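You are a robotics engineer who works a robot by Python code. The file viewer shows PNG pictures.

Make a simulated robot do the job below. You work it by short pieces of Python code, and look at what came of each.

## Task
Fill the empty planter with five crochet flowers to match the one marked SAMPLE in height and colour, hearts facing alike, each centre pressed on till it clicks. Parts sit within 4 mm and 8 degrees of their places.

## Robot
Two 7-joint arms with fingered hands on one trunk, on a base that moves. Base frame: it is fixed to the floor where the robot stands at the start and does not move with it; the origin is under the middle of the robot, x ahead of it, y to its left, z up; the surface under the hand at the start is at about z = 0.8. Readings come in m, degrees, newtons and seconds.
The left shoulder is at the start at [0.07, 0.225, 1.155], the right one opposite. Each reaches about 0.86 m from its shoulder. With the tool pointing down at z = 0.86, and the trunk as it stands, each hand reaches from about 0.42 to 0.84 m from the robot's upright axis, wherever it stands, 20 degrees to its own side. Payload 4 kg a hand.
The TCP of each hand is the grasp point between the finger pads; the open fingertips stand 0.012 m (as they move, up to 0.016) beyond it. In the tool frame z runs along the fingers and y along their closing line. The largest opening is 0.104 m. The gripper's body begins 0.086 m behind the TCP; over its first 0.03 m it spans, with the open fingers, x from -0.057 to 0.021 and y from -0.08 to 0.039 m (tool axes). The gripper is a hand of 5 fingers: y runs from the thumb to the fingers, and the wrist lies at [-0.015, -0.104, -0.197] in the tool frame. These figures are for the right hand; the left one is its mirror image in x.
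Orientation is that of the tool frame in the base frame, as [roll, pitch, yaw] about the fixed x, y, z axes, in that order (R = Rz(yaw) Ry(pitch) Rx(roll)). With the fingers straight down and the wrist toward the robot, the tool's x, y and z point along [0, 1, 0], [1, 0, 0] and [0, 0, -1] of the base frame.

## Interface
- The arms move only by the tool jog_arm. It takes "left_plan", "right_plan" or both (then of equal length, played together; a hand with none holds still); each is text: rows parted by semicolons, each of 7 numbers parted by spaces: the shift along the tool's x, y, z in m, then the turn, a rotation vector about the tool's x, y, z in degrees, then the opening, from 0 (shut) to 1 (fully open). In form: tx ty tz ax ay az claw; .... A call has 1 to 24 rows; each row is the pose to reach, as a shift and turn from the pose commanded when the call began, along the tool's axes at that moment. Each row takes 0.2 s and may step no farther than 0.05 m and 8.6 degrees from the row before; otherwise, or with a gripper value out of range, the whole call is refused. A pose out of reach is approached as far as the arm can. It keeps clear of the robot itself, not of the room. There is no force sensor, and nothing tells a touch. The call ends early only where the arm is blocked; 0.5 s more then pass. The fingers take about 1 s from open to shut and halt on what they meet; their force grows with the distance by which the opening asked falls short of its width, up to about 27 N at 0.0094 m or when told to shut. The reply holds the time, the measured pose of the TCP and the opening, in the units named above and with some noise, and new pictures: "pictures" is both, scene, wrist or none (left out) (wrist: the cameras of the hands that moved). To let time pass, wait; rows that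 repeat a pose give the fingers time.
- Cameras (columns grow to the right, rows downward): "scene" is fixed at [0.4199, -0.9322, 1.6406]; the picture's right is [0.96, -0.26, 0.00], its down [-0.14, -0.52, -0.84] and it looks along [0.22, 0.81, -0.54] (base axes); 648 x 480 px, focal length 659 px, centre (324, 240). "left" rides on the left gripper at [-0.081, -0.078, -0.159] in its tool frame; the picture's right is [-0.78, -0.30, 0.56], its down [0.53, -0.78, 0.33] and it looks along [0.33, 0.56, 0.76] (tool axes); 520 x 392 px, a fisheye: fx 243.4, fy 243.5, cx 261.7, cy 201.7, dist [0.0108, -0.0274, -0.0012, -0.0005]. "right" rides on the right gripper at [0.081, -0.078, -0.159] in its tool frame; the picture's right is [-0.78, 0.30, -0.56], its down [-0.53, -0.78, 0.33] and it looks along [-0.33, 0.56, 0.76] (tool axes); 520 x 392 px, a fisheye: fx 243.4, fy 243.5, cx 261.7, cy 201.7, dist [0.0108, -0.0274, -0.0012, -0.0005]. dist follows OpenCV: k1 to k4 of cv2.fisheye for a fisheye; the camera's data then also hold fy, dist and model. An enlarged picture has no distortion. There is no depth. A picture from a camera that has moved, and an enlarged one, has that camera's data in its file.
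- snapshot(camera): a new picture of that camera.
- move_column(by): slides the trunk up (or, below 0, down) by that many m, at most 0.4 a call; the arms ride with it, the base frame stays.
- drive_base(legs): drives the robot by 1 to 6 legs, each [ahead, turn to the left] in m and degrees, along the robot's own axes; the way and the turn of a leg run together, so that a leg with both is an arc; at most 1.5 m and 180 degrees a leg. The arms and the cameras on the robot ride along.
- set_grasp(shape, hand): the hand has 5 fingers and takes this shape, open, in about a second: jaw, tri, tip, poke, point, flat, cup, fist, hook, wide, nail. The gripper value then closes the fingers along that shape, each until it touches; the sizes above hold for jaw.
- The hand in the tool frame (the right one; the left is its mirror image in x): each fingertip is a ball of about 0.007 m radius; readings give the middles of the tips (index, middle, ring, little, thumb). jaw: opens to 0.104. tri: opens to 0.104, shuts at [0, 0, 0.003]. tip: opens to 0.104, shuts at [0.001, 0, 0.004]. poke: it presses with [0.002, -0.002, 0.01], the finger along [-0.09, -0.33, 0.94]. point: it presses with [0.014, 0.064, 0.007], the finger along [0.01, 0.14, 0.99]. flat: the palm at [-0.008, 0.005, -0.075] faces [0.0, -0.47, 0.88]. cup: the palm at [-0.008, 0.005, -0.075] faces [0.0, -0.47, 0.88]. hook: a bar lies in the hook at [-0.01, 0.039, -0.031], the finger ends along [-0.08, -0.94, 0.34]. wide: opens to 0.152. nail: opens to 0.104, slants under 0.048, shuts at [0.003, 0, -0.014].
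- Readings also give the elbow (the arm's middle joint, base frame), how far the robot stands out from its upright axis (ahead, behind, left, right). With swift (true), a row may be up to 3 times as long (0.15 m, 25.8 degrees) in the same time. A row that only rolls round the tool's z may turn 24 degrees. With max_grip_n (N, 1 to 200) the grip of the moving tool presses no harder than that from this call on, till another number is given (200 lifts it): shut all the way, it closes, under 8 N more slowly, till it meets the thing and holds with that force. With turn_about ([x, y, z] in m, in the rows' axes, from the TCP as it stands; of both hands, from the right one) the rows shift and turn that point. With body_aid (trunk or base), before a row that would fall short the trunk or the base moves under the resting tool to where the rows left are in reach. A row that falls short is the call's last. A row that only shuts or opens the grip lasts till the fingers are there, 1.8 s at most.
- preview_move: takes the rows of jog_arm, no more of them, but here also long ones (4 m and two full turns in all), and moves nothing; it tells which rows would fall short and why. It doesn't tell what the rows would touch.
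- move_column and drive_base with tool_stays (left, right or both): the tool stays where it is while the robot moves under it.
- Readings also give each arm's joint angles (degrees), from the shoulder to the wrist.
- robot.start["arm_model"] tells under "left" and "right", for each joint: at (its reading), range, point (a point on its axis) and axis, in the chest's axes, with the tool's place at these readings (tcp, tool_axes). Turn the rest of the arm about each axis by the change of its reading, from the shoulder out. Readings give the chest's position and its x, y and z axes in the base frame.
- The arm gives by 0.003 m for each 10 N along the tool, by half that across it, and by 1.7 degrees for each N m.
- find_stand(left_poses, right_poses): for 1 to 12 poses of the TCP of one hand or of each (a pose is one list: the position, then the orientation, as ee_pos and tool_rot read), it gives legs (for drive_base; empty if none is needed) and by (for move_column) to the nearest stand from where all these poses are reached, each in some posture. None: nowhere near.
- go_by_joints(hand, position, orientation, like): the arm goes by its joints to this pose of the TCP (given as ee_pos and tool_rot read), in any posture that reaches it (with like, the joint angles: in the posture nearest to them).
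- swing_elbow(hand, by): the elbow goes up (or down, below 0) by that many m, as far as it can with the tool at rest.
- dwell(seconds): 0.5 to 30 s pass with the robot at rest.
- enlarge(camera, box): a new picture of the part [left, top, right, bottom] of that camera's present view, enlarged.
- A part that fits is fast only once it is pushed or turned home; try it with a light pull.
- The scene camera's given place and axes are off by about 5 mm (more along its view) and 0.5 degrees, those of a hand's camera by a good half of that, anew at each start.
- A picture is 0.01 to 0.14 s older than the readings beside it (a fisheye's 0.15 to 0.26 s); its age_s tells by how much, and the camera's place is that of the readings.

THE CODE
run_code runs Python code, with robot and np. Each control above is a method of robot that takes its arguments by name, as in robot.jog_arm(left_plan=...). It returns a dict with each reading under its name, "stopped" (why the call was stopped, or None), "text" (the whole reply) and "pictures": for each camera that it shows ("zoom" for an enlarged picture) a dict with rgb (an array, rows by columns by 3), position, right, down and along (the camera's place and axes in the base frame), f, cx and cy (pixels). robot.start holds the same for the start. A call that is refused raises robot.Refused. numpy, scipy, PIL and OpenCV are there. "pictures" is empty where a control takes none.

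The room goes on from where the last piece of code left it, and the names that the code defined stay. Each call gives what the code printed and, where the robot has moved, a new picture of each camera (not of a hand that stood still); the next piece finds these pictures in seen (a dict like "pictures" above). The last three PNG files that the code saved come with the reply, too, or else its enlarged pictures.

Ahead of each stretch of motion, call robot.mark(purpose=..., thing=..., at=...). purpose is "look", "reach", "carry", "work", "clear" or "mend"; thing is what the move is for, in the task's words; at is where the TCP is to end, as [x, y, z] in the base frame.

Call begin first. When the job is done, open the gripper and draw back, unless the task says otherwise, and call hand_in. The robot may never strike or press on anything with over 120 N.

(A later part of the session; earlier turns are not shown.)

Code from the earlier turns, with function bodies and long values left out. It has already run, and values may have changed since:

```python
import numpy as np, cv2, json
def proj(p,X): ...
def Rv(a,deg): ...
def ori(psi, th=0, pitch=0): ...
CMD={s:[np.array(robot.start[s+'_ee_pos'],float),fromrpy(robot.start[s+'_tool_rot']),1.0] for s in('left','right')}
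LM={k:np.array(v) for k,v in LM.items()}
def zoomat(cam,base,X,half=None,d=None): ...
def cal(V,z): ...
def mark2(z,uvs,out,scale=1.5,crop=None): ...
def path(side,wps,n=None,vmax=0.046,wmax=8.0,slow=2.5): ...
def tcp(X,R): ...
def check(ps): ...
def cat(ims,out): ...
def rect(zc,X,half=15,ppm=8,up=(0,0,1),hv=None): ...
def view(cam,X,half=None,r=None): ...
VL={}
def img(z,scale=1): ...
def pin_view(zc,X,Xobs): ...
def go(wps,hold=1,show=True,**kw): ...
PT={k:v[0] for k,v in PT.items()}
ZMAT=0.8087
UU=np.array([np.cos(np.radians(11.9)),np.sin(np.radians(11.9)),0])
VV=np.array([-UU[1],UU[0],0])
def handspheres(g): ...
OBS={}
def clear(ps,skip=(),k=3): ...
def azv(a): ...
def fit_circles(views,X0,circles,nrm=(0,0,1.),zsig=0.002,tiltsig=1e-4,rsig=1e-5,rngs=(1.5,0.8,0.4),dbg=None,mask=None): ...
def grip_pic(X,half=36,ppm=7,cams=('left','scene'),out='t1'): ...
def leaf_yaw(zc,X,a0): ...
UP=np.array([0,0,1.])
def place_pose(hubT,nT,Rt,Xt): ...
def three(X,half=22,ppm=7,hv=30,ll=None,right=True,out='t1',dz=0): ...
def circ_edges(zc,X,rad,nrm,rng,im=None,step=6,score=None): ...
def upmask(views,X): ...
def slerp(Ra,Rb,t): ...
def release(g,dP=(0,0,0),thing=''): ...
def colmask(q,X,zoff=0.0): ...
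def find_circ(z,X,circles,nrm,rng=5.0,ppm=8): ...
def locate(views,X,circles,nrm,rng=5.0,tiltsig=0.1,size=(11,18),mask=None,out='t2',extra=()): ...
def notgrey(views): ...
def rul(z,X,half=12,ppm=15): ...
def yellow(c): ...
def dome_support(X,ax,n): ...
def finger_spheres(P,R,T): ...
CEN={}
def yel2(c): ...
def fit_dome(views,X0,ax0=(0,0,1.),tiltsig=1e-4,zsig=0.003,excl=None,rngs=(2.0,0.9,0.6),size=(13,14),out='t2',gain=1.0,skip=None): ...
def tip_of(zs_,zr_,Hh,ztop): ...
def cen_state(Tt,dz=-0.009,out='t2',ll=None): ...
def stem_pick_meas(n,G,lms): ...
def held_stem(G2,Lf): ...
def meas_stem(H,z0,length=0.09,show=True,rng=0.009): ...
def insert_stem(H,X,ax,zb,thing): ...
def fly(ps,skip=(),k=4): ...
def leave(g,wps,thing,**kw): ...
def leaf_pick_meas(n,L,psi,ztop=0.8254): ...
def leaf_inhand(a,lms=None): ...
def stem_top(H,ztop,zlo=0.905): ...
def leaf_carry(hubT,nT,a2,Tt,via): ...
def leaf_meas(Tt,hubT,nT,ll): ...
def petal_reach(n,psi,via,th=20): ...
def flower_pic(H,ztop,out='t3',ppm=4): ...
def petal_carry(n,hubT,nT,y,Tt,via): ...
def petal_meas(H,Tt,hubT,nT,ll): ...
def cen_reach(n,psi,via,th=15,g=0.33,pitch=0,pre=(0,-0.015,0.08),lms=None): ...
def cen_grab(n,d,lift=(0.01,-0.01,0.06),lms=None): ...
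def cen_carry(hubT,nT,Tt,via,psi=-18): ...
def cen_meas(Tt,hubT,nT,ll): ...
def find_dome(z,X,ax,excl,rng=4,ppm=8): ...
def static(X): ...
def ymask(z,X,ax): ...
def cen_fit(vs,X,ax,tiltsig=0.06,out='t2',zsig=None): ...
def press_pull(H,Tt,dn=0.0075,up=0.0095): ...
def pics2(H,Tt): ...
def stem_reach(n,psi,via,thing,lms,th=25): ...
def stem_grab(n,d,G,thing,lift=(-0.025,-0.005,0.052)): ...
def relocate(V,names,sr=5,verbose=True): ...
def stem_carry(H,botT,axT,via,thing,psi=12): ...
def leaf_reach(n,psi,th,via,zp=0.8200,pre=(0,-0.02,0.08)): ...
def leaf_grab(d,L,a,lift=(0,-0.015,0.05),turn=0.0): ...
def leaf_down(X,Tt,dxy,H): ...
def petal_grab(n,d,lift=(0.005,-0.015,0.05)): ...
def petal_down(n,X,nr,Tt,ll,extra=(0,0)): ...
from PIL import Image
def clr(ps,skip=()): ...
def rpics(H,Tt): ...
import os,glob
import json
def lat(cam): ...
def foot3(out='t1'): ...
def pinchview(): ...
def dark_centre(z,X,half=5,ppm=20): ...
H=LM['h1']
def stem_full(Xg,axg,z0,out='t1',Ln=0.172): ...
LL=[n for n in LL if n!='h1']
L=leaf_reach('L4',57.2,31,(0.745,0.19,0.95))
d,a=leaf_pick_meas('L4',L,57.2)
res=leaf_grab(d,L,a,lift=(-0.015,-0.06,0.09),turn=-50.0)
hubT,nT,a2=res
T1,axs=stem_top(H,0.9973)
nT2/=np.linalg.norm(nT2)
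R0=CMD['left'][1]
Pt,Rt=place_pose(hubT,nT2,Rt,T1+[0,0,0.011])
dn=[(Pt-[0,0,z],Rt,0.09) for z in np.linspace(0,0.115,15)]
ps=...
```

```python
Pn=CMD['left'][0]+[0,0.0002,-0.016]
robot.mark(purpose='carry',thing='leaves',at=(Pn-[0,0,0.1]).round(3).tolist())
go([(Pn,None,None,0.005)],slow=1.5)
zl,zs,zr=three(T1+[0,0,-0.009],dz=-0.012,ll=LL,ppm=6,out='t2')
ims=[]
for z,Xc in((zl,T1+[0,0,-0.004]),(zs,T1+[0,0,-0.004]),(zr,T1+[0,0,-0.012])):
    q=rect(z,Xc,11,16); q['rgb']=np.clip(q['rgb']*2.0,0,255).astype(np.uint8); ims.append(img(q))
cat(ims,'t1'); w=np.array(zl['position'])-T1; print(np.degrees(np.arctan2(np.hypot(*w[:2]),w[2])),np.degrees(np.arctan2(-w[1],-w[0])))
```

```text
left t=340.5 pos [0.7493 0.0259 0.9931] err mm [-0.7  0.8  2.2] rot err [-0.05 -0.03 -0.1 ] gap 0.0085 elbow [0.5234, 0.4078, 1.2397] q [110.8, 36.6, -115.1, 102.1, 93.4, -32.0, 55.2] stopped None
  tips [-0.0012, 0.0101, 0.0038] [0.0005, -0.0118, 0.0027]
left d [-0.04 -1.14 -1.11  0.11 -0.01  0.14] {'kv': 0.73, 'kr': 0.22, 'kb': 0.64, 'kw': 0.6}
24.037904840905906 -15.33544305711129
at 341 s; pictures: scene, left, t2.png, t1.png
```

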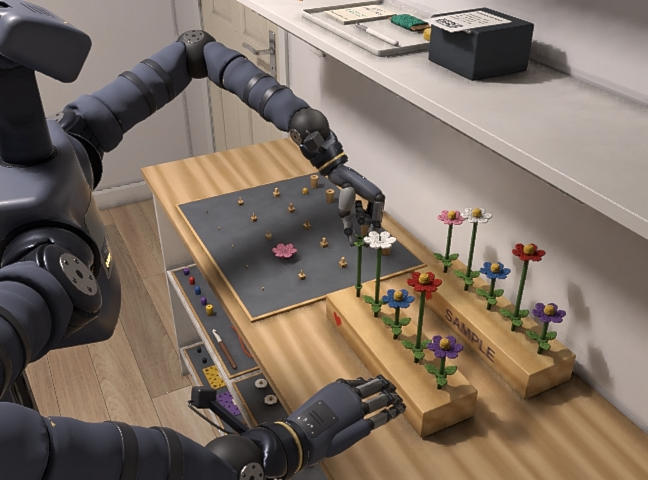

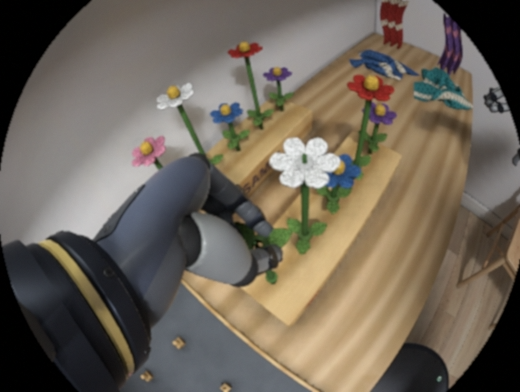

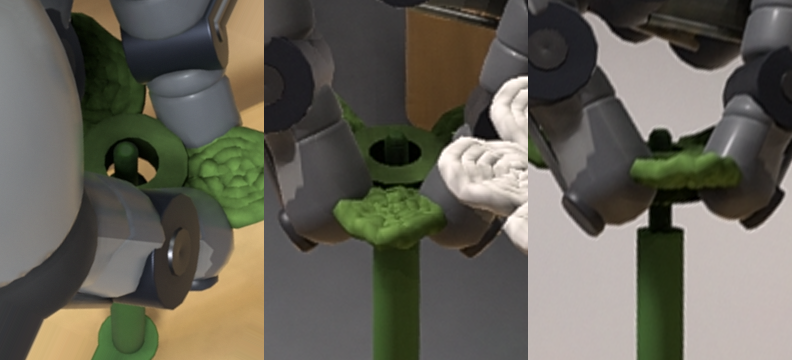

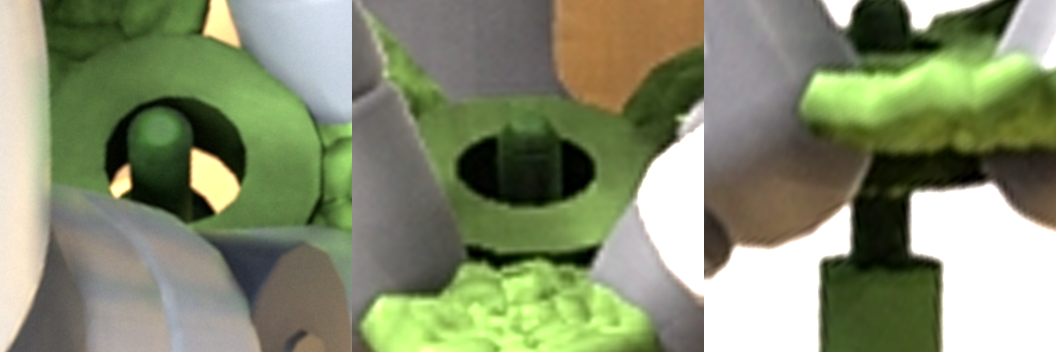

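```python
Pn=CMD['left'][0]+[0.0005,0.0008,0]; tot=0.0995
go([(Pn-[0,0,0.002],None,None,0.002),(Pn-[0,0,0.0095],None,None,0.004),(Pn-[0,0,tot],None,None,0.015)])
_=three(np.r_[H[:2],0.905],half=26,ppm=5,hv=40,ll=['kv','kr','kb'])
```

```text
left t=343.1 pos [0.7514 0.0278 0.8927] err mm [0.9 1.9 1.3] rot err [-0.05 -0.03 -0.1 ] gap 0.0085 elbow [0.5394, 0.3967, 1.1926] q [101.1, 34.3, -120.5, 100.1, 76.8, -22.6, 65.0] stopped None
  tips [-0.0012, 0.0101, 0.0038] [0.0005, -0.0118, 0.0027]
left d [ 0.7  -0.53 -0.68  0.07  0.06  0.12] {'kv': 0.7, 'kb': 1.21}
at 343 s; pictures: scene, left, t1.png
```

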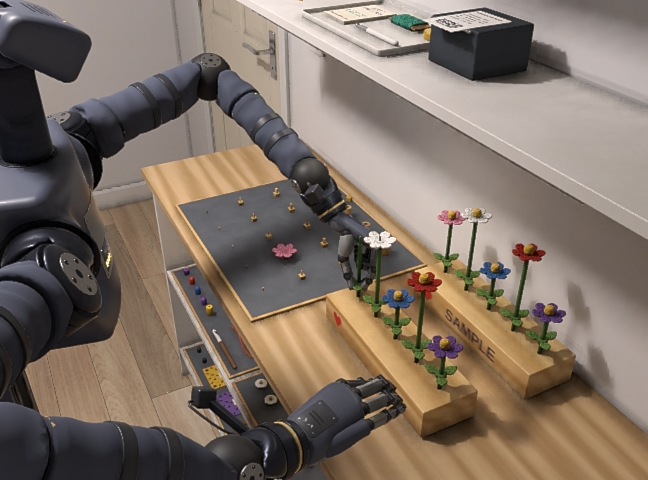

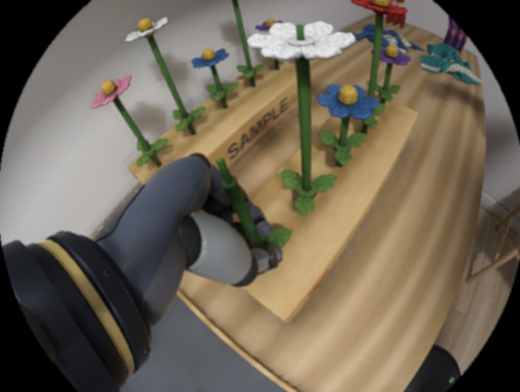

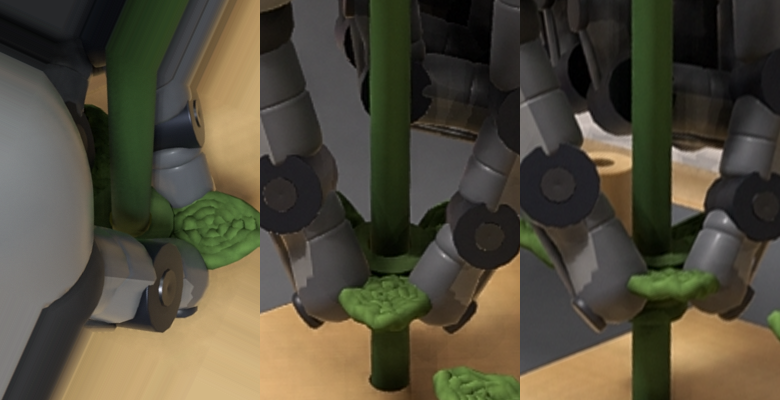

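```python
P0,R0,_=CMD['left']; P0=P0.copy()
wp=[(P0+[0,0,0.017],R0,0.21,0.012),(P0+0.04*azv(80)+[0,0,0.04],R0,0.26,0.025)]
g0=CMD['left'][2]; CMD['left'][2]=0.2; clear(path('left',wp,slow=1.0),k=4); CMD['left'][2]=g0
leave(0.2,wp,'leaves'); OBS['f1l']=(H[0],H[1],0.032,0.8,0.898)
R0=CMD['left'][1]; n='pink'; psi=11.8
for via in[(0.725,0.15,0.94)]:
    R=ori(psi,20); C=np.array([*PT[n][:2],0.8243]); Pg=tcp(C,R)
    ps=path('left',[(np.array(via),slerp(R0,R,0.6),0.55),(Pg+[0,-0.015,0.08],R,0.7),(Pg+[0,0,0.033],R,0.7,0.03),(Pg,R,0.7,0.02)],vmax=0.049)
    check(ps); clear(ps,skip=(n,),k=5)
flower_pic(H,0.9973,'t1')
```

```text
clearance mm [('f1', np.float64(5.2), 0), ('f2l', np.float64(12.4), 0), ('planter', np.float64(27.3), 0), ('f2s', np.float64(40.4), 0)]
13 every row is in reach
clearance mm [('mat', np.float64(23.1), 12), ('white', np.float64(26.6), 12), ('f1l', np.float64(27.2), 0), ('f1', np.float64(29.8), 0), ('L4', np.float64(36.5), 12)]
at 345 s; pictures: scene, left, t1.png
```

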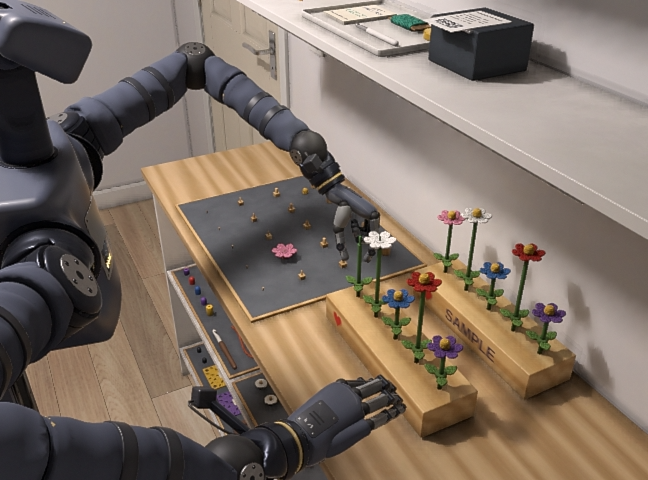

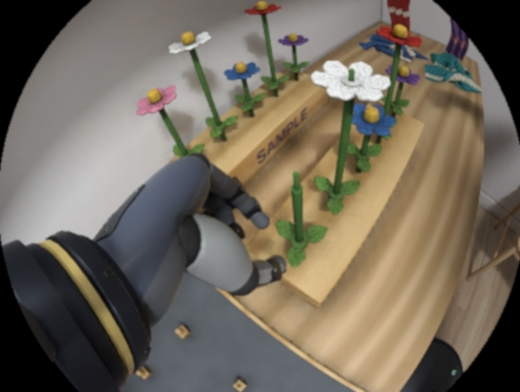

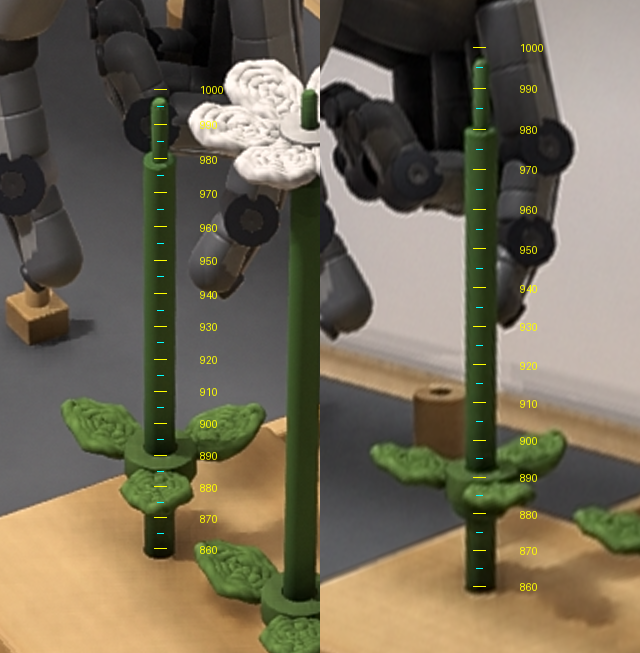

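```python
d=petal_reach('pink',11.8,(0.725,0.15,0.94))
```

```text
13 every row is in reach
clearance mm [('mat', np.float64(23.1), 12), ('white', np.float64(26.6), 12), ('f1l', np.float64(27.2), 0), ('f1', np.float64(29.8), 0)]
left t=348.4 pos [0.6577 0.279  0.8294] err mm [-0.1  0.7  2. ] rot err [ 0.14  0.32 -0.3 ] gap 0.0742 elbow [0.3513, 0.5465, 1.1432] q [92.8, 77.7, -122.7, 125.2, 31.2, -38.7, 96.1] stopped None
left d [ 0.16 -0.05 -1.09 -0.03  0.03 -0.02] {'p2': 0.03, 'p3': 0.07, 'p4': 0.08, 'p5': 0.06, 'e1': 0.07}
locate: ray miss [0.01, 0.01] inliers 0.85 lean [-0.  0.]
hub [0.6592 0.2771 0.8254] yaw (-18.7, 0.19) shift mm [ 1.45  0.57 -1.52] tool-cmd [-0.8 -0.3  2. ]
at 348 s; pictures: scene, left, t2.png, t1.png
```

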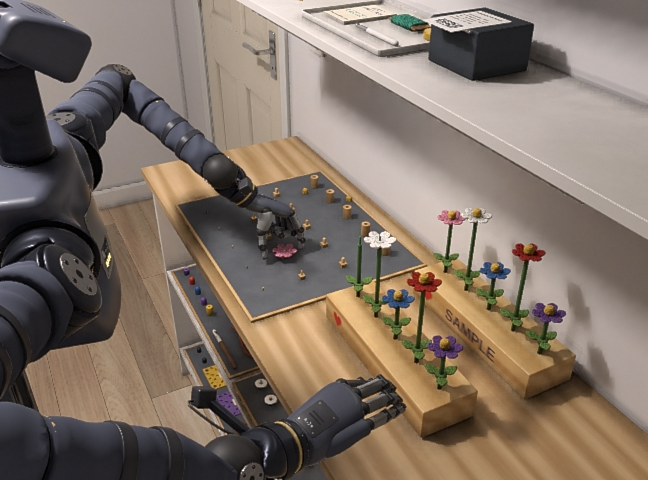

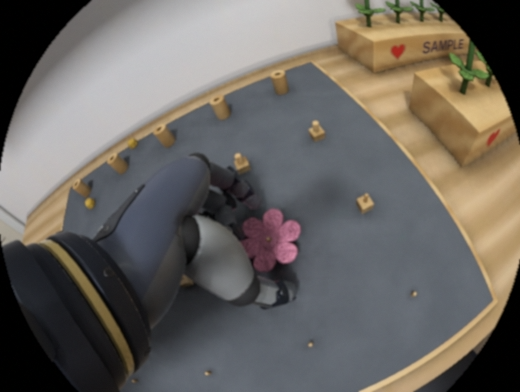

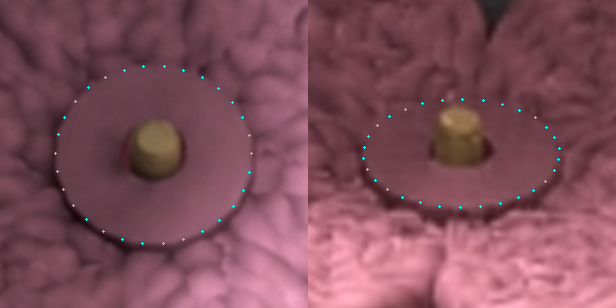

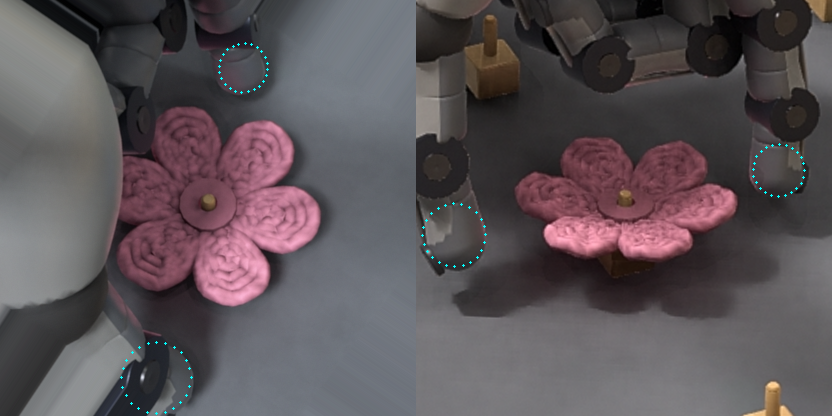

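```python
res=petal_grab('pink',d); hubT,nT,y=res; print(res)
T1,axs=stem_top(H,0.9973)
R0=CMD['left'][1]; cur=np.degrees(np.arctan2(R0[1,1],R0[0,1])); Rt=Rv(UP,12-cur+(cur-30-y+30)%60-30+1e-9)@R0
Pt,Rt=place_pose(hubT,nT,Rt,T1+[0,0,0.008+0.0035]); print(Pt)
ps=path('left',[(np.array((0.69,0.2,0.97)),slerp(R0,Rt,0.4),None),(Pt+[-0.015,0.075,0.018],Rt,None),(Pt,Rt,None,0.028)]); check(ps); clear(ps,k=4)
clear([(Pt-[0,0,z],Rt,g) for z in(0.01,0.023) for g in(0.45,0.6)],k=4)
```

```text
closed 0.0468 [0.0003, 0.0298, 0.0042] [0.0003, -0.0331, 0.0025]
left t=352.1 pos [0.664  0.2652 0.8779] err mm [-0.3  1.3  2. ] rot err [ 0.14  0.32 -0.2 ] gap 0.0467 elbow [0.3457, 0.5417, 1.1522] q [98.5, 78.0, -118.9, 128.7, 42.1, -45.0, 90.0] stopped None
  tips [0.0003, 0.0298, 0.0042] [0.0003, -0.0331, 0.0025]
left d [ 0.03  0.33 -0.1  -0.04 -0.01  0.05] {'p2': 0.04, 'p3': 0.1, 'p4': 0.08, 'p5': 0.06, 'e1': 0.08}
locate: ray miss [0.08, 0.08] inliers 0.89 lean [-0.8 -2.8]
hub in tool [-1.7 -1.1  1. ] yaw -17.7
(array([-0.0017, -0.0011,  0.001 ]), array([-0.3798, -0.0277, -0.9247]), -17.7)
tip-hole mm [-0.09 -0.41] lean [ 0.04 -0.09] [36, 36, 13, 14] rms 0.02
[0.753  0.0355 1.0091]
11 every row is in reach
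clearance mm [('f1', np.float64(12.3), 10), ('f2', np.float64(34.5), 10), ('pink', np.float64(56.9), 0), ('f2s', np.float64(59.8), 10)]
clearance mm [('f1', np.float64(13.2), 2), ('f2', np.float64(39.9), 0), ('f2s', np.float64(62.5), 0), ('f1l', np.float64(77.0), 2)]
at 352 s; pictures: scene, left, t2.png, t1.png
```

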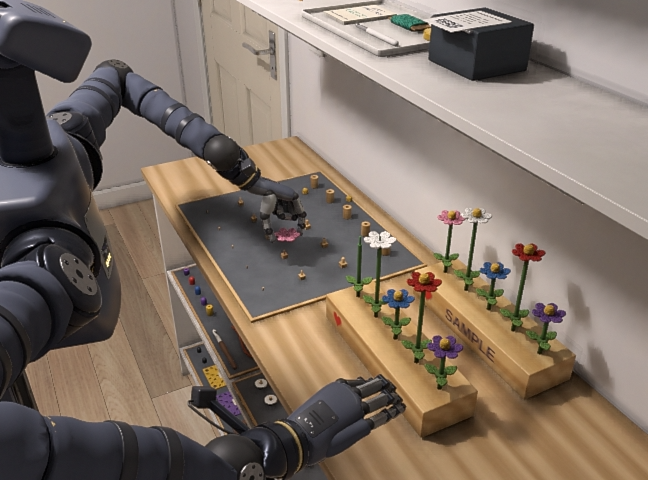

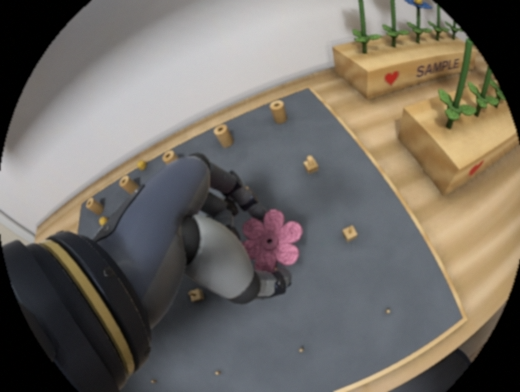

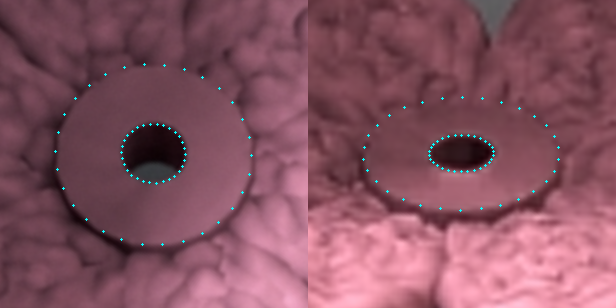

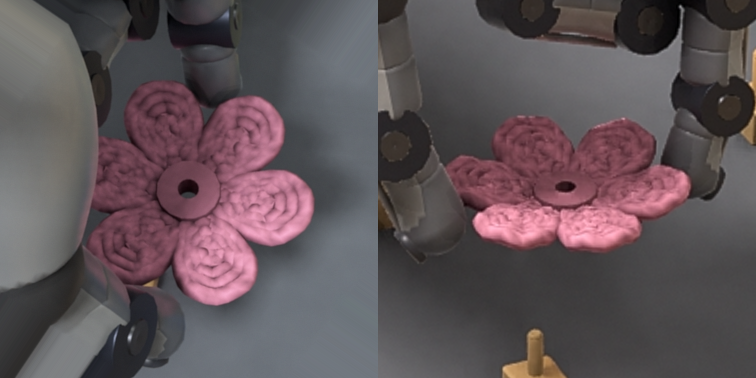

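```python
petal_carry('pink',hubT,nT,y,T1,(0.69,0.2,0.97))
T1,axs=stem_top(H,0.9973); T2,_=stem_top(LM['h2'],1.0375)
zl,zs,zr=three(T1+[0,0,0.003],half=30,ppm=5,hv=30,dz=-0.012,ll=LL+['kp'],out='t2')
def hubpic(zl,zs,zr,Tt,hz,out='t1'):
    Xg=Tt+[0,0,hz]; ims=[]; t=np.radians(np.arange(0,360,15)); cc=np.c_[np.cos(t),np.sin(t),0*t]
    for z,Xc in((zl,Xg),(zs,Xg),(zr,Tt+[0,0,0.003])):
        q=rect(z,Xc,9,20); q['rgb']=np.clip(q['rgb']*1.6,0,255).astype(np.uint8)
        pts=np.vstack([proj(q,Xg+r_*cc+[0,0,h]) for r_,h in(((0.007,0),(0.0023,0)) if z is not zr else ((0.007,-0.008),))]+[np.atleast_2d(proj(q,Tt))])
        ims.append(mark2(q,pts,None,1))
    cat(ims,out)
hubpic(zl,zs,zr,T1,0.0125)
V=VL['left']; z=cal(V,zoomat('left',V['base'],T2,20)); q=rect(z,T2,9,20); ims=[mark2(q,np.array([proj(q,T2-[0,0,k]) for k in(0.0005,0.005,0.0098)]),None,1)]
z=cal(V,zoomat('left',V['base'],np.r_[H[:2],0.92],30)); q=rect(z,np.r_[H[:2],0.92],18,10); ims.append(mark2(q,np.array([proj(q,H+(T1-H)*s+k*0.00385*azv(108)) for s in np.linspace(0,1,40) for k in(-1,1)]),None,1)); cat(ims,'t3')
```

```text
11 every row is in reach
clearance mm [('f1', np.float64(12.3), 10), ('f2', np.float64(34.5), 10), ('pink', np.float64(56.9), 0), ('f2s', np.float64(59.8), 10)]
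left t=354.5 pos [0.7545 0.0368 1.0112] err mm [1.5 1.3 2.1] rot err [0.18 0.22 0.11] gap 0.0466 elbow [0.5357, 0.3958, 1.2335] q [107.7, 33.9, -104.0, 110.7, 63.9, -62.9, 105.8] stopped None
tip-hole mm [-0.2  -0.56] lean [-0.09 -0.29] [36, 36, 13, 14] rms 0.02
tip-hole mm [-0.25 -1.03] lean [-0.16 -0.29] [32, 36, 8, 6] rms 0.03
left d [-1.04 -0.69 -1.36  0.13 -0.07  0.08] {'kv': 0.5, 'kr': 0.23, 'kb': 0.24, 'kw': 0.34, 'kp': 0.36}
at 355 s; pictures: scene, left, t2.png, t1.png, t3.png
```

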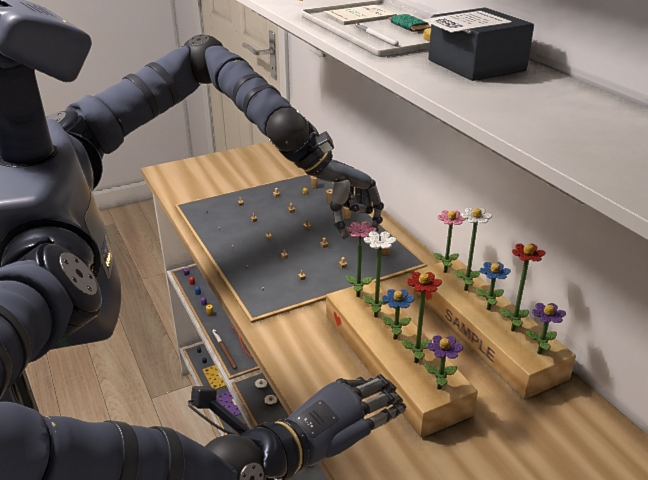

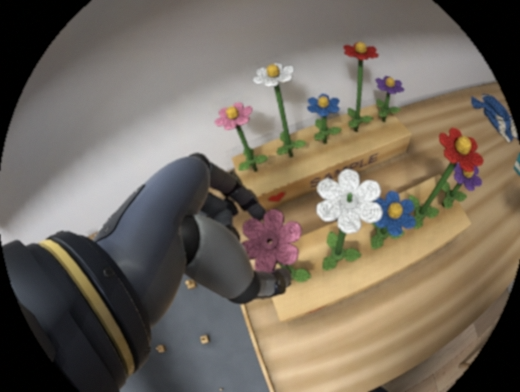

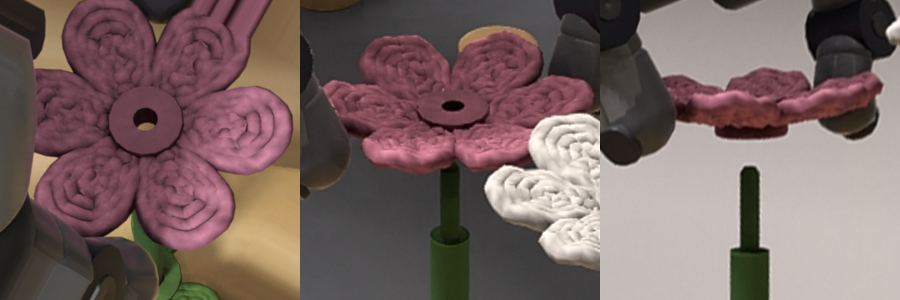

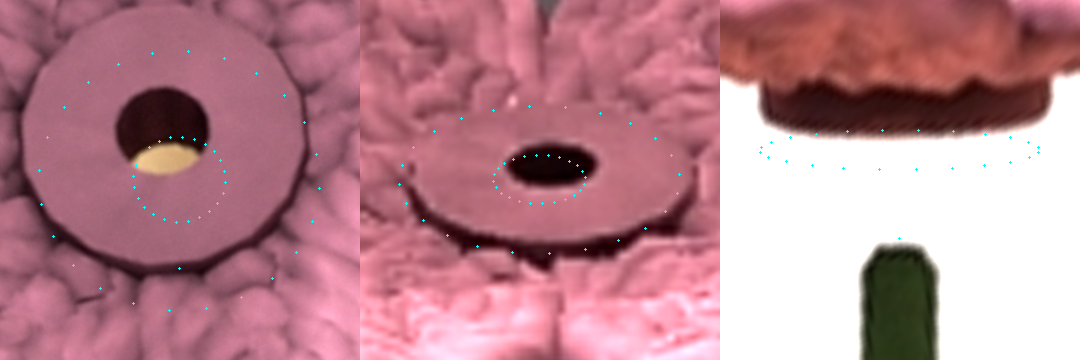

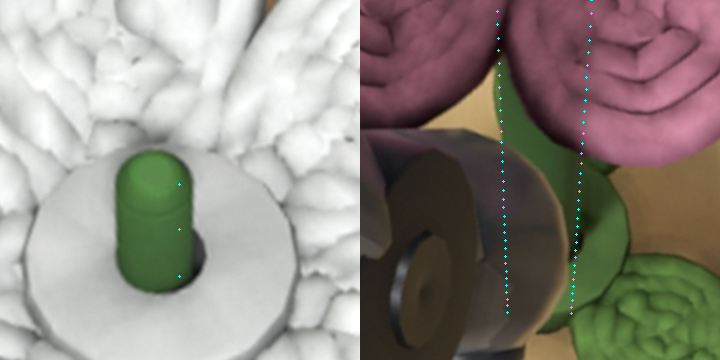

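```python
Pn=CMD['left'][0]+[-0.00065,-0.00025,0]
robot.mark(purpose='carry',thing='pink petals',at=(Pn-[0,0,0.024]).round(3).tolist())
go([(Pn-[0,0,0.0045],None,None,0.003),(Pn-[0,0,0.010],None,None,0.0025)],slow=1.2,hold=0)
zz=three(T1+[0,0,-0.002],half=30,ppm=5,hv=28,dz=-0.012,ll=LL)
```

```text
left t=355.7 pos [0.7519 0.0354 1.0008] err mm [-0.5  0.1  1.7] rot err [-0.02  0.17  0.11] gap 0.0466 elbow [0.5352, 0.392, 1.2287] q [106.6, 34.0, -104.4, 111.1, 62.2, -62.6, 106.9] stopped None
  tips [-0.0003, 0.0285, 0.0042] [0.0003, -0.0331, 0.0025]
left d [-0.3  -1.05 -1.38  0.17  0.    0.07] {'kv': 0.45, 'kr': 0.28, 'kb': 0.68, 'kw': 0.68}
at 356 s; pictures: scene, left, t1.png
```

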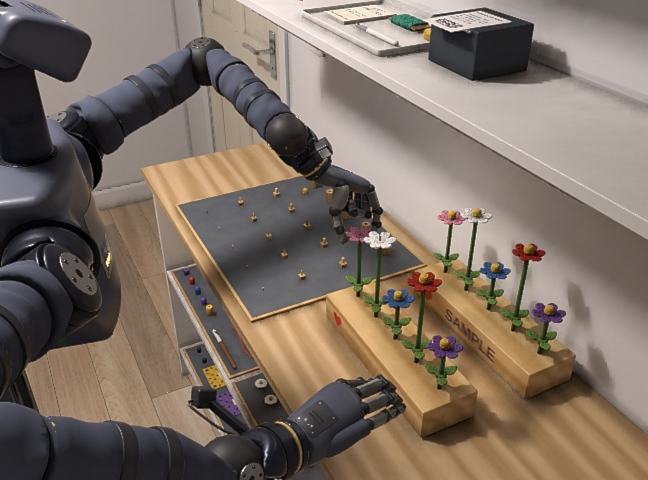

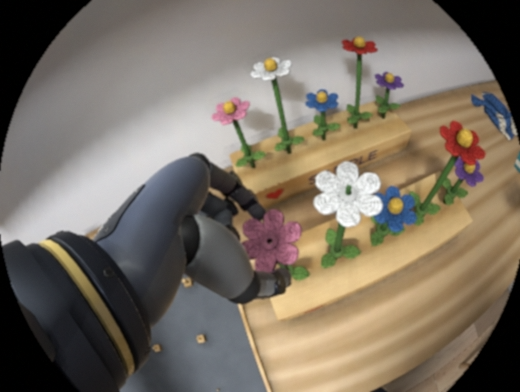

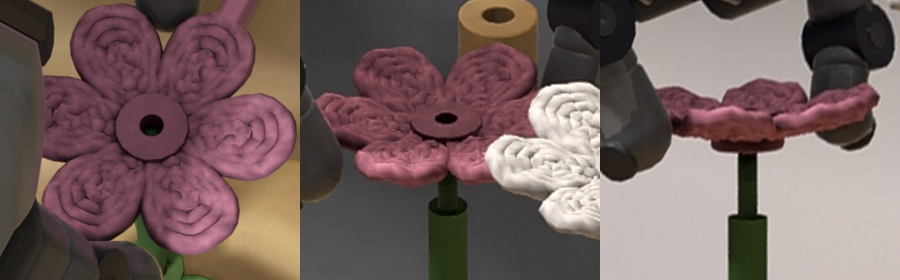

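```python
go([(Pn+[0.0004,0.0002,-0.0232],None,None,0.0045)],slow=1.5)
zz=three(T1+[0,0,-0.009],half=30,ppm=5,hv=28,dz=-0.012,ll=LL)
# clearance search for the two remaining centres
def minclear(ps,skip=()):
    best=(9,None)
    for P,R,g in ps:
        S=handspheres(g); W=P+S[:,:3]@R.T; rr=S[:,3]; d={}
        for n,(x,y,r_,z0,z1) in OBS.items():
            if n in skip: continue
            a=np.hypot(W[:,0]-x,W[:,1]-y)-r_; b=np.maximum(W[:,2]-z1,z0-W[:,2]); d[n]=(np.hypot(np.maximum(a,0),np.maximum(b,0))+np.minimum(np.maximum(a,b),0)-rr).min()
        d['wall']=(1.02-W@UU-rr).min(); d['mat']=(W[:,2]-ZMAT-rr)[S[:,4]==0].min()
        n=min(d,key=d.get)
        if d[n]<best[0]: best=(d[n],n)
    return round(float(best[0])*1000,1),best[1]
for n in('c2','c3'):
    print(n,CEN[n]); C=np.r_[CEN[n][:2],0.8085]
    for psi in range(-30,111,10):
        o=[]
        for th,pitch in((15,0),(8,0),(15,10),(22,0),(15,-10)):
            R=ori(psi,th,pitch); Pg=tcp(C+[0,0,0.0075],R); o.append(minclear([(Pg+[0,0,z],R,0.3) for z in(0,0.01,0.02,0.035)],skip=(n,)))
        print(psi,o)
```

```text
left t=356.7 pos [0.7526 0.0356 0.9893] err mm [-0.2  0.1  3.4] rot err [0.   0.08 0.05] gap 0.0466 elbow [0.5396, 0.3937, 1.2201] q [105.1, 33.9, -104.9, 111.2, 60.1, -62.0, 107.7] stopped None
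  tips [-0.0003, 0.0285, 0.0042] [0.0003, -0.0331, 0.0025]
left d [-0.12 -1.05 -1.09  0.14 -0.02  0.08] {'kv': 0.42, 'kr': 0.11, 'kb': 0.32, 'kw': 0.68}
c2 [0.7766 0.5566 0.8083]
-30 [(-4.8, 'sock1'), (-0.7, 'sock1'), (-3.4, 'sock1'), (-9.4, 'sock1'), (-7.3, 'sock1')]
-20 [(-4.8, 'sock1'), (-0.6, 'sock1'), (-1.0, 'sock1'), (-9.4, 'sock1'), (-7.3, 'sock1')]
-10 [(-2.0, 'sock1'), (1.0, 'sock1'), (2.5, 'sock1'), (-5.7, 'sock1'), (-7.3, 'sock1')]
0 [(-1.8, 'sock1'), (1.4, 'sock1'), (3.4, 'sock1'), (-4.8, 'sock1'), (-6.6, 'sock1')]
10 [(-1.5, 'sock1'), (1.0, 'sock1'), (2.8, 'sock1'), (-3.8, 'sock1'), (-6.8, 'sock1')]
20 [(-3.8, 'sock1'), (-1.5, 'sock1'), (0.6, 'sock1'), (-5.4, 'sock1'), (-6.7, 'sock1')]
30 [(-4.7, 'sock1'), (-4.1, 'sock1'), (-0.3, 'sock1'), (-5.4, 'sock1'), (-10.6, 'sock1')]
40 [(-4.6, 'sock1'), (-4.4, 'sock1'), (0.4, 'sock1'), (-4.8, 'sock1'), (-10.6, 'sock1')]
50 [(-2.7, 'sock1'), (-3.8, 'sock1'), (2.5, 'sock1'), (-1.0, 'sock1'), (-8.6, 'sock1')]
60 [(1.6, 'sock1'), (-0.9, 'sock1'), (5.6, 'sock1'), (4.1, 'sock1'), (-2.3, 'sock1')]
70 [(6.7, 'sock1'), (3.8, 'sock1'), (9.3, 'sock1'), (8.7, 'sock1'), (4.2, 'sock1')]
80 [(11.3, 'sock1'), (9.2, 'sock1'), (9.8, 'mat'), (12.8, 'sock1'), (9.6, 'sock1')]
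90 [(15.0, 'peg1'), (13.9, 'sock1'), (9.8, 'mat'), (7.5, 'peg1'), (10.4, 'mat')]
100 [(13.8, 'peg1'), (15.3, 'mat'), (9.8, 'mat'), (6.2, 'peg1'), (10.4, 'mat')]
110 [(15.1, 'mat'), (15.3, 'mat'), (9.8, 'mat'), (7.9, 'peg1'), (10.4, 'mat')]
c3 [0.8753 0.4863 0.8084]
-30 [(-19.6, 'wall'), (-13.6, 'wall'), (-9.2, 'wall'), (-25.0, 'wall'), (-28.8, 'wall')]
-20 [(-14.4, 'wall'), (-9.7, 'wall'), (-3.8, 'sock2'), (-18.6, 'wall'), (-25.3, 'wall')]
-10 [(-7.3, 'wall'), (-4.0, 'wall'), (-8.9, 'sock2'), (-10.3, 'wall'), (-19.6, 'wall')]
0 [(-4.1, 'sock2'), (-3.3, 'sock2'), (-10.3, 'sock2'), (-4.6, 'sock2'), (-11.9, 'wall')]
10 [(-2.8, 'sock2'), (-0.4, 'sock2'), (-6.8, 'sock2'), (-5.1, 'sock2'), (-2.3, 'wall')]
20 [(0.3, 'sock2'), (3.6, 'sock2'), (-0.9, 'sock2'), (-2.9, 'sock2'), (1.9, 'wall')]
30 [(5.2, 'sock2'), (8.7, 'sock2'), (5.8, 'sock2'), (1.6, 'sock2'), (5.9, 'wall')]
40 [(10.8, 'sock2'), (14.3, 'sock2'), (9.8, 'mat'), (7.2, 'sock2'), (10.4, 'mat')]
50 [(14.3, 'sock2'), (15.3, 'mat'), (8.9, 'sock2'), (11.2, 'sock2'), (10.4, 'mat')]
60 [(9.6, 'sock2'), (12.9, 'sock2'), (5.0, 'sock2'), (5.1, 'sock2'), (10.4, 'mat')]
70 [(4.0, 'sock2'), (7.7, 'sock2'), (0.1, 'sock2'), (1.2, 'sock2'), (8.8, 'sock2')]
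80 [(-1.4, 'sock2'), (3.5, 'sock2'), (-2.6, 'sock2'), (-4.9, 'sock2'), (1.8, 'sock2')]
90 [(-4.3, 'sock2'), (-1.8, 'wall'), (-2.8, 'sock2'), (-9.4, 'sock2'), (-4.0, 'sock2')]
100 [(-4.5, 'sock2'), (-18.2, 'wall'), (-0.9, 'sock2'), (-9.4, 'sock2'), (-7.3, 'sock2')]
110 [(-10.1, 'wall'), (-32.8, 'wall'), (-18.7, 'wall'), (-5.7, 'sock2'), (-7.2, 'sock2')]
at 357 s; pictures: scene, left, t1.png
```

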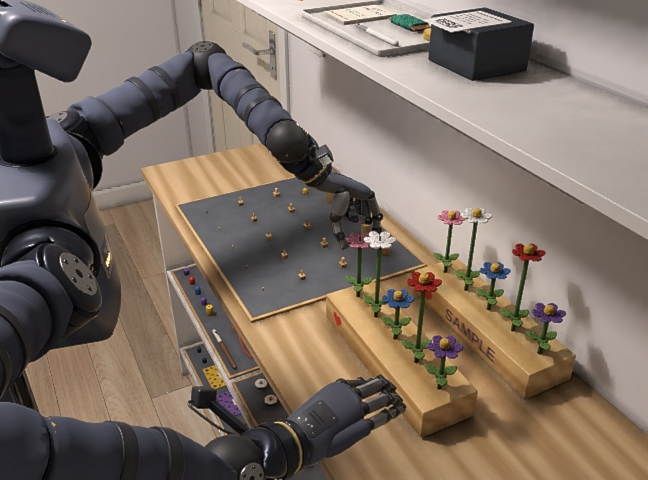

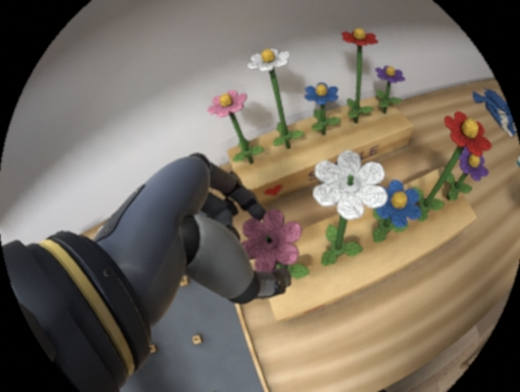

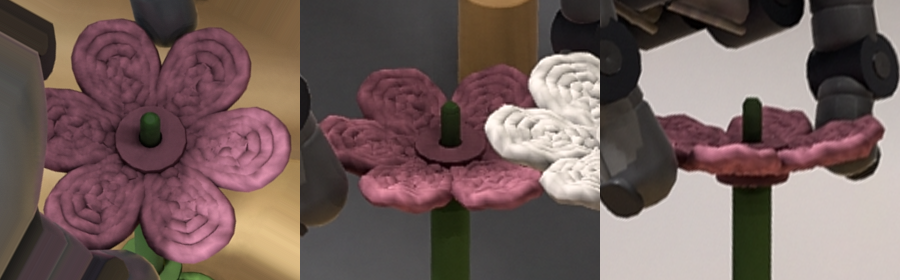

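```python
P0,R0,_=CMD['left']; P0=P0.copy()
leave(0.6,[(P0+[-0.002,0.008,0.024],R0,0.6,0.02)],'pink petals')
OBS['f1']=(H[0],H[1],0.03,0.975,0.992); OBS['f1s']=(H[0],H[1],0.004,0.8,0.998)
flower_pic(H,0.9973,'t1')
R0=CMD['left'][1]
for n,psi,via in(('c3',45,[(0.765,0.16,1.0)]),('c2',85,[(0.755,0.16,1.0),(0.76,0.42,0.95)])):
    R=ori(psi,15); C=np.r_[CEN[n][:2],0.8085]; Pg=tcp(C+[0,0,0.009],R)
    ps=path('left',[(np.array(v),slerp(R0,R,0.6 if i==0 else 0.9),0.45) for i,v in enumerate(via)]+[(Pg+(-0.005,-0.015,0.08),R,0.3),(Pg+[0,0,0.035],R,0.3,0.025),(Pg,R,0.3,0.014)],vmax=0.049)
    print(n); check(ps); clear(ps,skip=(n,),k=5)
```

```text
c3
19 every row is in reach
clearance mm [('f1', np.float64(10.5), 0), ('sock2', np.float64(14.1), 18), ('mat', np.float64(16.6), 18), ('wall', np.float64(24.4), 14), ('f1s', np.float64(29.2), 0)]
c2
24 every row is in reach
clearance mm [('f1', np.float64(8.4), 2), ('sock1', np.float64(13.7), 22), ('mat', np.float64(16.6), 23), ('peg1', np.float64(17.9), 23), ('f1s', np.float64(25.6), 1)]
at 359 s; pictures: scene, left, t1.png
```

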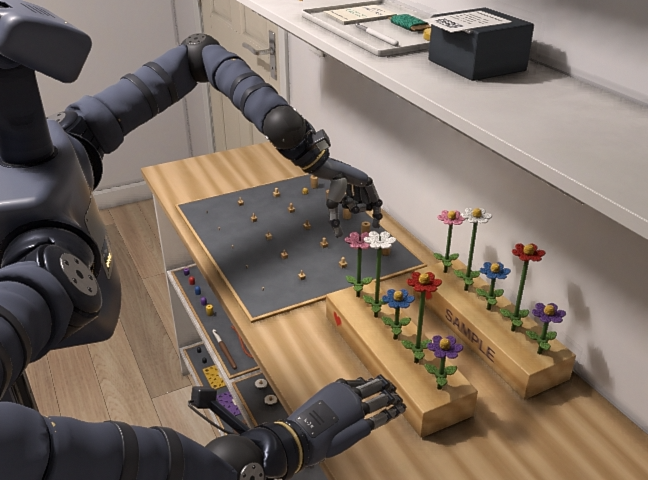

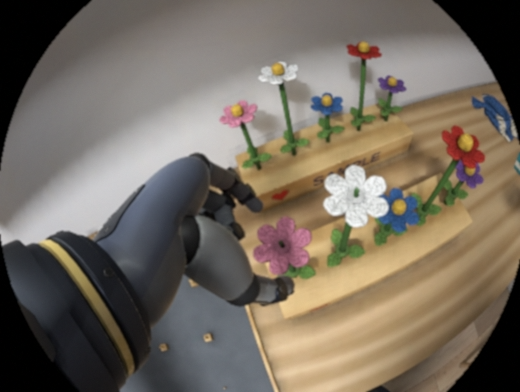

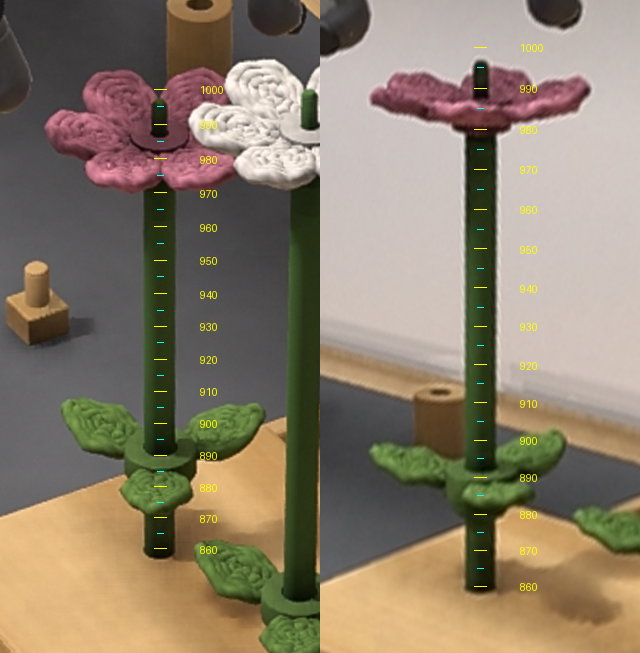

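```python
C=np.r_[CEN['c3'][:2],0.8085]
zs=view('scene',C+0.015*UU); q=rect(zs,C+0.015*UU,45,9,hv=35); q['rgb']=np.clip(q['rgb']*1.5,0,255).astype(np.uint8)
pts=[proj(q,C+du*UU+dv*VV) for du in(0.01,0.02,0.03,0.04) for dv in np.arange(-0.04,0.041,0.002)]
mark2(q,np.array(pts),None,1).save('t1.png'); print(C@UU,UU)
# the hand camera's picture from the stem pick
cands=[i for i in sorted(J2:= {int(os.path.basename(f).split('_')[0]):f for f in glob.glob('pics/*_zoom.json')})]
best=[]
for i in cands:
    j=json.load(open(J2[i]))
    if 'position' in j and abs(j['position'][1]-0.44)<0.03 and j['position'][0]>0.7 and i>1700:
        w=C-np.array(j['position']); x=j['cx']+j['f']*(w@j['right'])/(w@j['along']); y=j['cy']+j['f']*(w@j['down'])/(w@j['along'])
        if 100<x<420 and 100<y<420: best.append((i,j))
print([b[0] for b in best])
i,j=best[0]; z=dict(j); z['rgb']=np.array(Image.open(J2[i].replace('.json','.png')).convert('RGB')); z={k:(np.array(v) if isinstance(v,list) else v) for k,v in z.items()}
pts=[proj(z,C+du*UU+dv*VV) for du in(0.01,0.02,0.03,0.04) for dv in np.arange(-0.04,0.041,0.002)]
mark2(z,np.array(pts),None,1).save('t2.png'); print(z['position'])
```

```text
Traceback (most recent call last):
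  File "code207", line 6
SyntaxError: assignment expression cannot be used in a comprehension iterable expression
at 359 s; pictures: none, as the robot has not moved
```

```python
C=np.r_[CEN['c3'][:2],0.8085]
zs=view('scene',C+0.015*UU); q=rect(zs,C+0.015*UU,45,9,hv=35); q['rgb']=np.clip(q['rgb']*1.5,0,255).astype(np.uint8)
grid=[C+du*UU+dv*VV for du in(0.01,0.02,0.03,0.04) for dv in np.arange(-0.04,0.041,0.002)]
mark2(q,np.array([proj(q,p) for p in grid]),None,1).save('t1.png'); print(C@UU,UU)
J2={int(os.path.basename(f).split('_')[0]):f for f in glob.glob('pics/*_zoom.json')}
best=[]
for i in sorted(J2):
    j=json.load(open(J2[i]))
    if 'position' in j and abs(j['position'][1]-0.44)<0.04 and j['position'][0]>0.7 and i>1700:
        w=C-np.array(j['position']); x=j['cx']+j['f']*(w@j['right'])/(w@j['along']); y=j['cy']+j['f']*(w@j['down'])/(w@j['along'])
        if 100<x<420 and 100<y<420: best.append((i,j))
print([b[0] for b in best])
i,j=best[0]; z=dict(j); z['rgb']=np.array(Image.open(J2[i].replace('.json','.png')).convert('RGB')); z={k:(np.array(v) if isinstance(v,list) else v) for k,v in z.items()}
mark2(z,np.array([proj(z,p) for p in grid]),None,1).save('t2.png'); print(z['position'])
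```

```text
0.9567530415746501 [0.9785 0.2062 0.    ]
[2458]
[0.7647 0.4484 1.1286]
at 359 s; pictures: t1.png, t2.png
```

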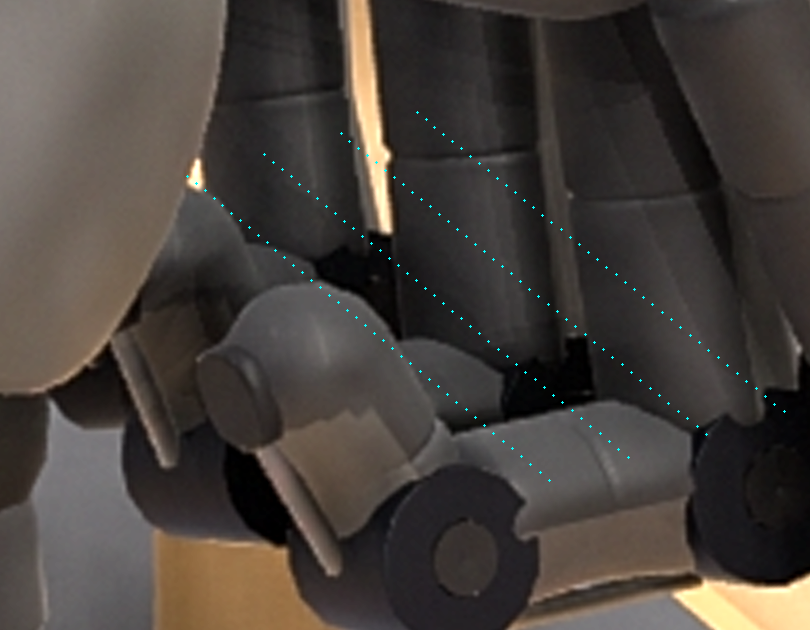

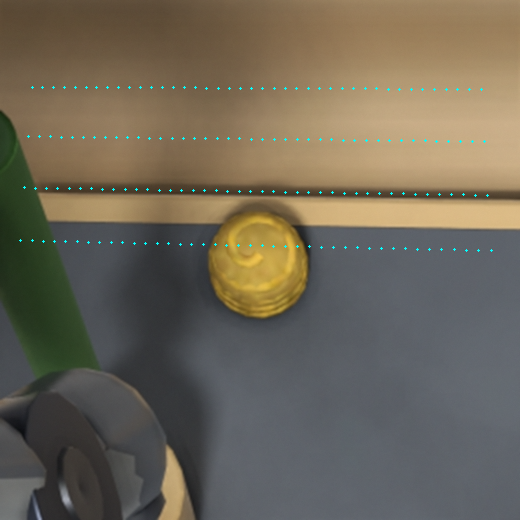

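```python
d=cen_reach('c3',45,[(0.765,0.16,1.012)],th=15,g=0.3,pre=(-0.01,-0.015,0.08),lms=['p1','p2','p3','p4','p5','e1'])
```

```text
19 every row is in reach
clearance mm [('f1', np.float64(11.6), 0), ('sock2', np.float64(14.1), 18), ('mat', np.float64(16.6), 18), ('wall', np.float64(24.4), 14)]
left t=362.7 pos [0.8746 0.4872 0.8205] err mm [ 0.6  0.2 -0.3] rot err [-0.07  0.21 -0.05] gap 0.0312 elbow [0.4716, 0.4782, 1.1343] q [87.9, 54.0, -115.1, 64.3, 64.8, -37.0, 82.2] stopped None
no landmarks
centre (array([0.8749, 0.4871, 0.8082]), array([0., 0., 1.]), [60, 39], 0.63) moved [-0.4  0.8 -0.3] shift mm [-0.03  0.52 -1.75] tool-cmd [-0.3  0.3  0.2]
at 363 s; pictures: scene, left, t2.png, t1.png
```

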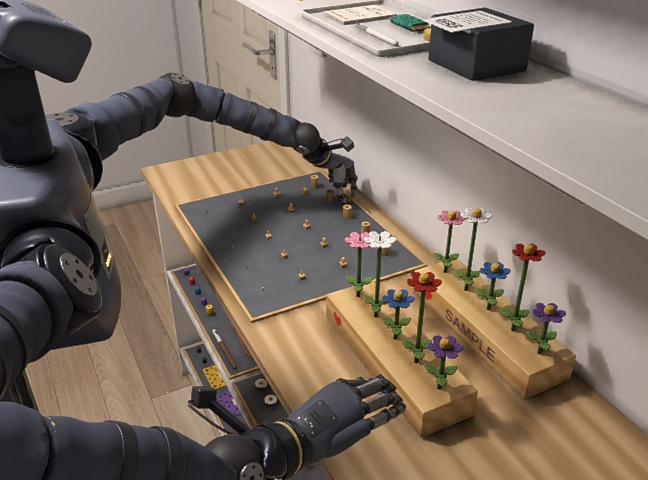

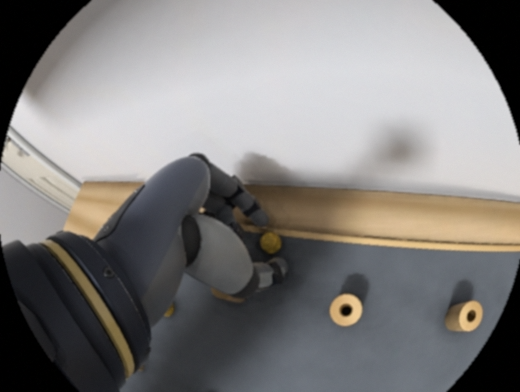

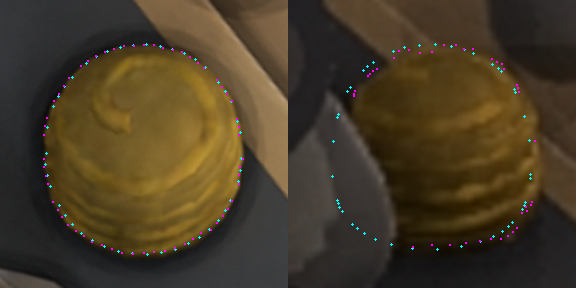

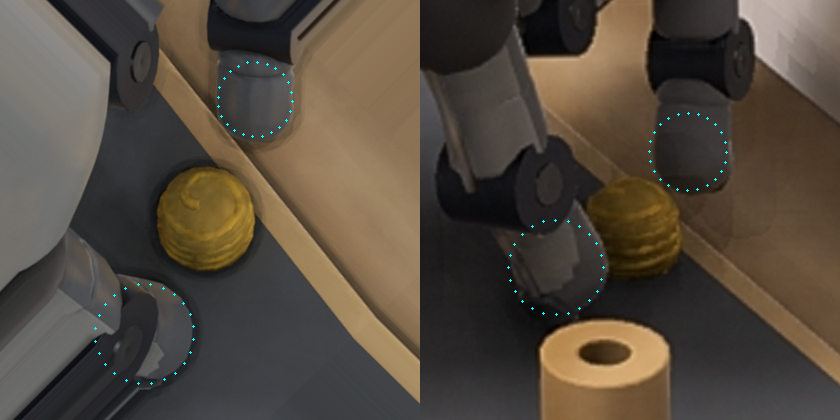

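```python
res=cen_grab('c3',d+[0,0,-0.0002],lift=(-0.022,-0.025,0.07)); hubT,nT=res
H=LM['h2']; T2,_=stem_top(H,1.0375)
R0=CMD['left'][1]; Pt,Rt=place_pose(hubT,nT,ori(-18,15),T2+[0,0,0.004]); print(Pt)
for via,pre in(([(0.78,0.27,1.02)],[-0.02,0.06,0.016]),([(0.76,0.27,1.02)],[-0.03,0.05,0.014])):
    ps=path('left',[(np.array(v),slerp(R0,Rt,0.4 if i==len(via)-1 else 0.15),None) for i,v in enumerate(via)]+[(Pt+pre,Rt,None),(Pt,Rt,None,0.03)],vmax=0.049)
    check(ps); clear(ps,k=5)
clear([(Pt-[0,0,z],Rt,0.085) for z in(0.01,0.02)],skip=('f2','f2s'),k=3)
```

```text
closed 0.0113 [-0.0016, 0.013, 0.0044] [0.0001, -0.0128, 0.0025]
left t=366.9 pos [0.8505 0.4636 0.888 ] err mm [-1.5  1.1 -0.8] rot err [-0.14  0.14 -0.05] gap 0.0112 elbow [0.4437, 0.5026, 1.1639] q [95.9, 60.2, -113.6, 78.6, 61.0, -47.5, 85.6] stopped None
  tips [-0.0016, 0.013, 0.0044] [0.0001, -0.0128, 0.0025]
no landmarks
in tool [ 1.6  1.1 13.3] lean [-0.7  1.5] ([28, 23], 0.71)
tip-hole mm [-0.19 -0.92] lean [-0.08 -0.18] [32, 36, 8, 6] rms 0.03
[ 0.7645 -0.0321  1.0548]
16 every row is in reach
clearance mm [('f2s', np.float64(7.8), 15), ('f2', np.float64(11.8), 15), ('shelf', np.float64(30.0), 11), ('sock3', np.float64(56.6), 0), ('f1', np.float64(60.3), 15)]
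16 every row is in reach
clearance mm [('f2s', np.float64(7.8), 15), ('f2', np.float64(11.8), 15), ('shelf', np.float64(31.3), 15), ('sock3', np.float64(56.9), 0), ('f1', np.float64(60.3), 15)]
clearance mm [('shelf', np.float64(37.5), 0), ('f1', np.float64(43.7), 1), ('f1s', np.float64(59.9), 1)]
at 367 s; pictures: scene, left, t2.png, t1.png
```

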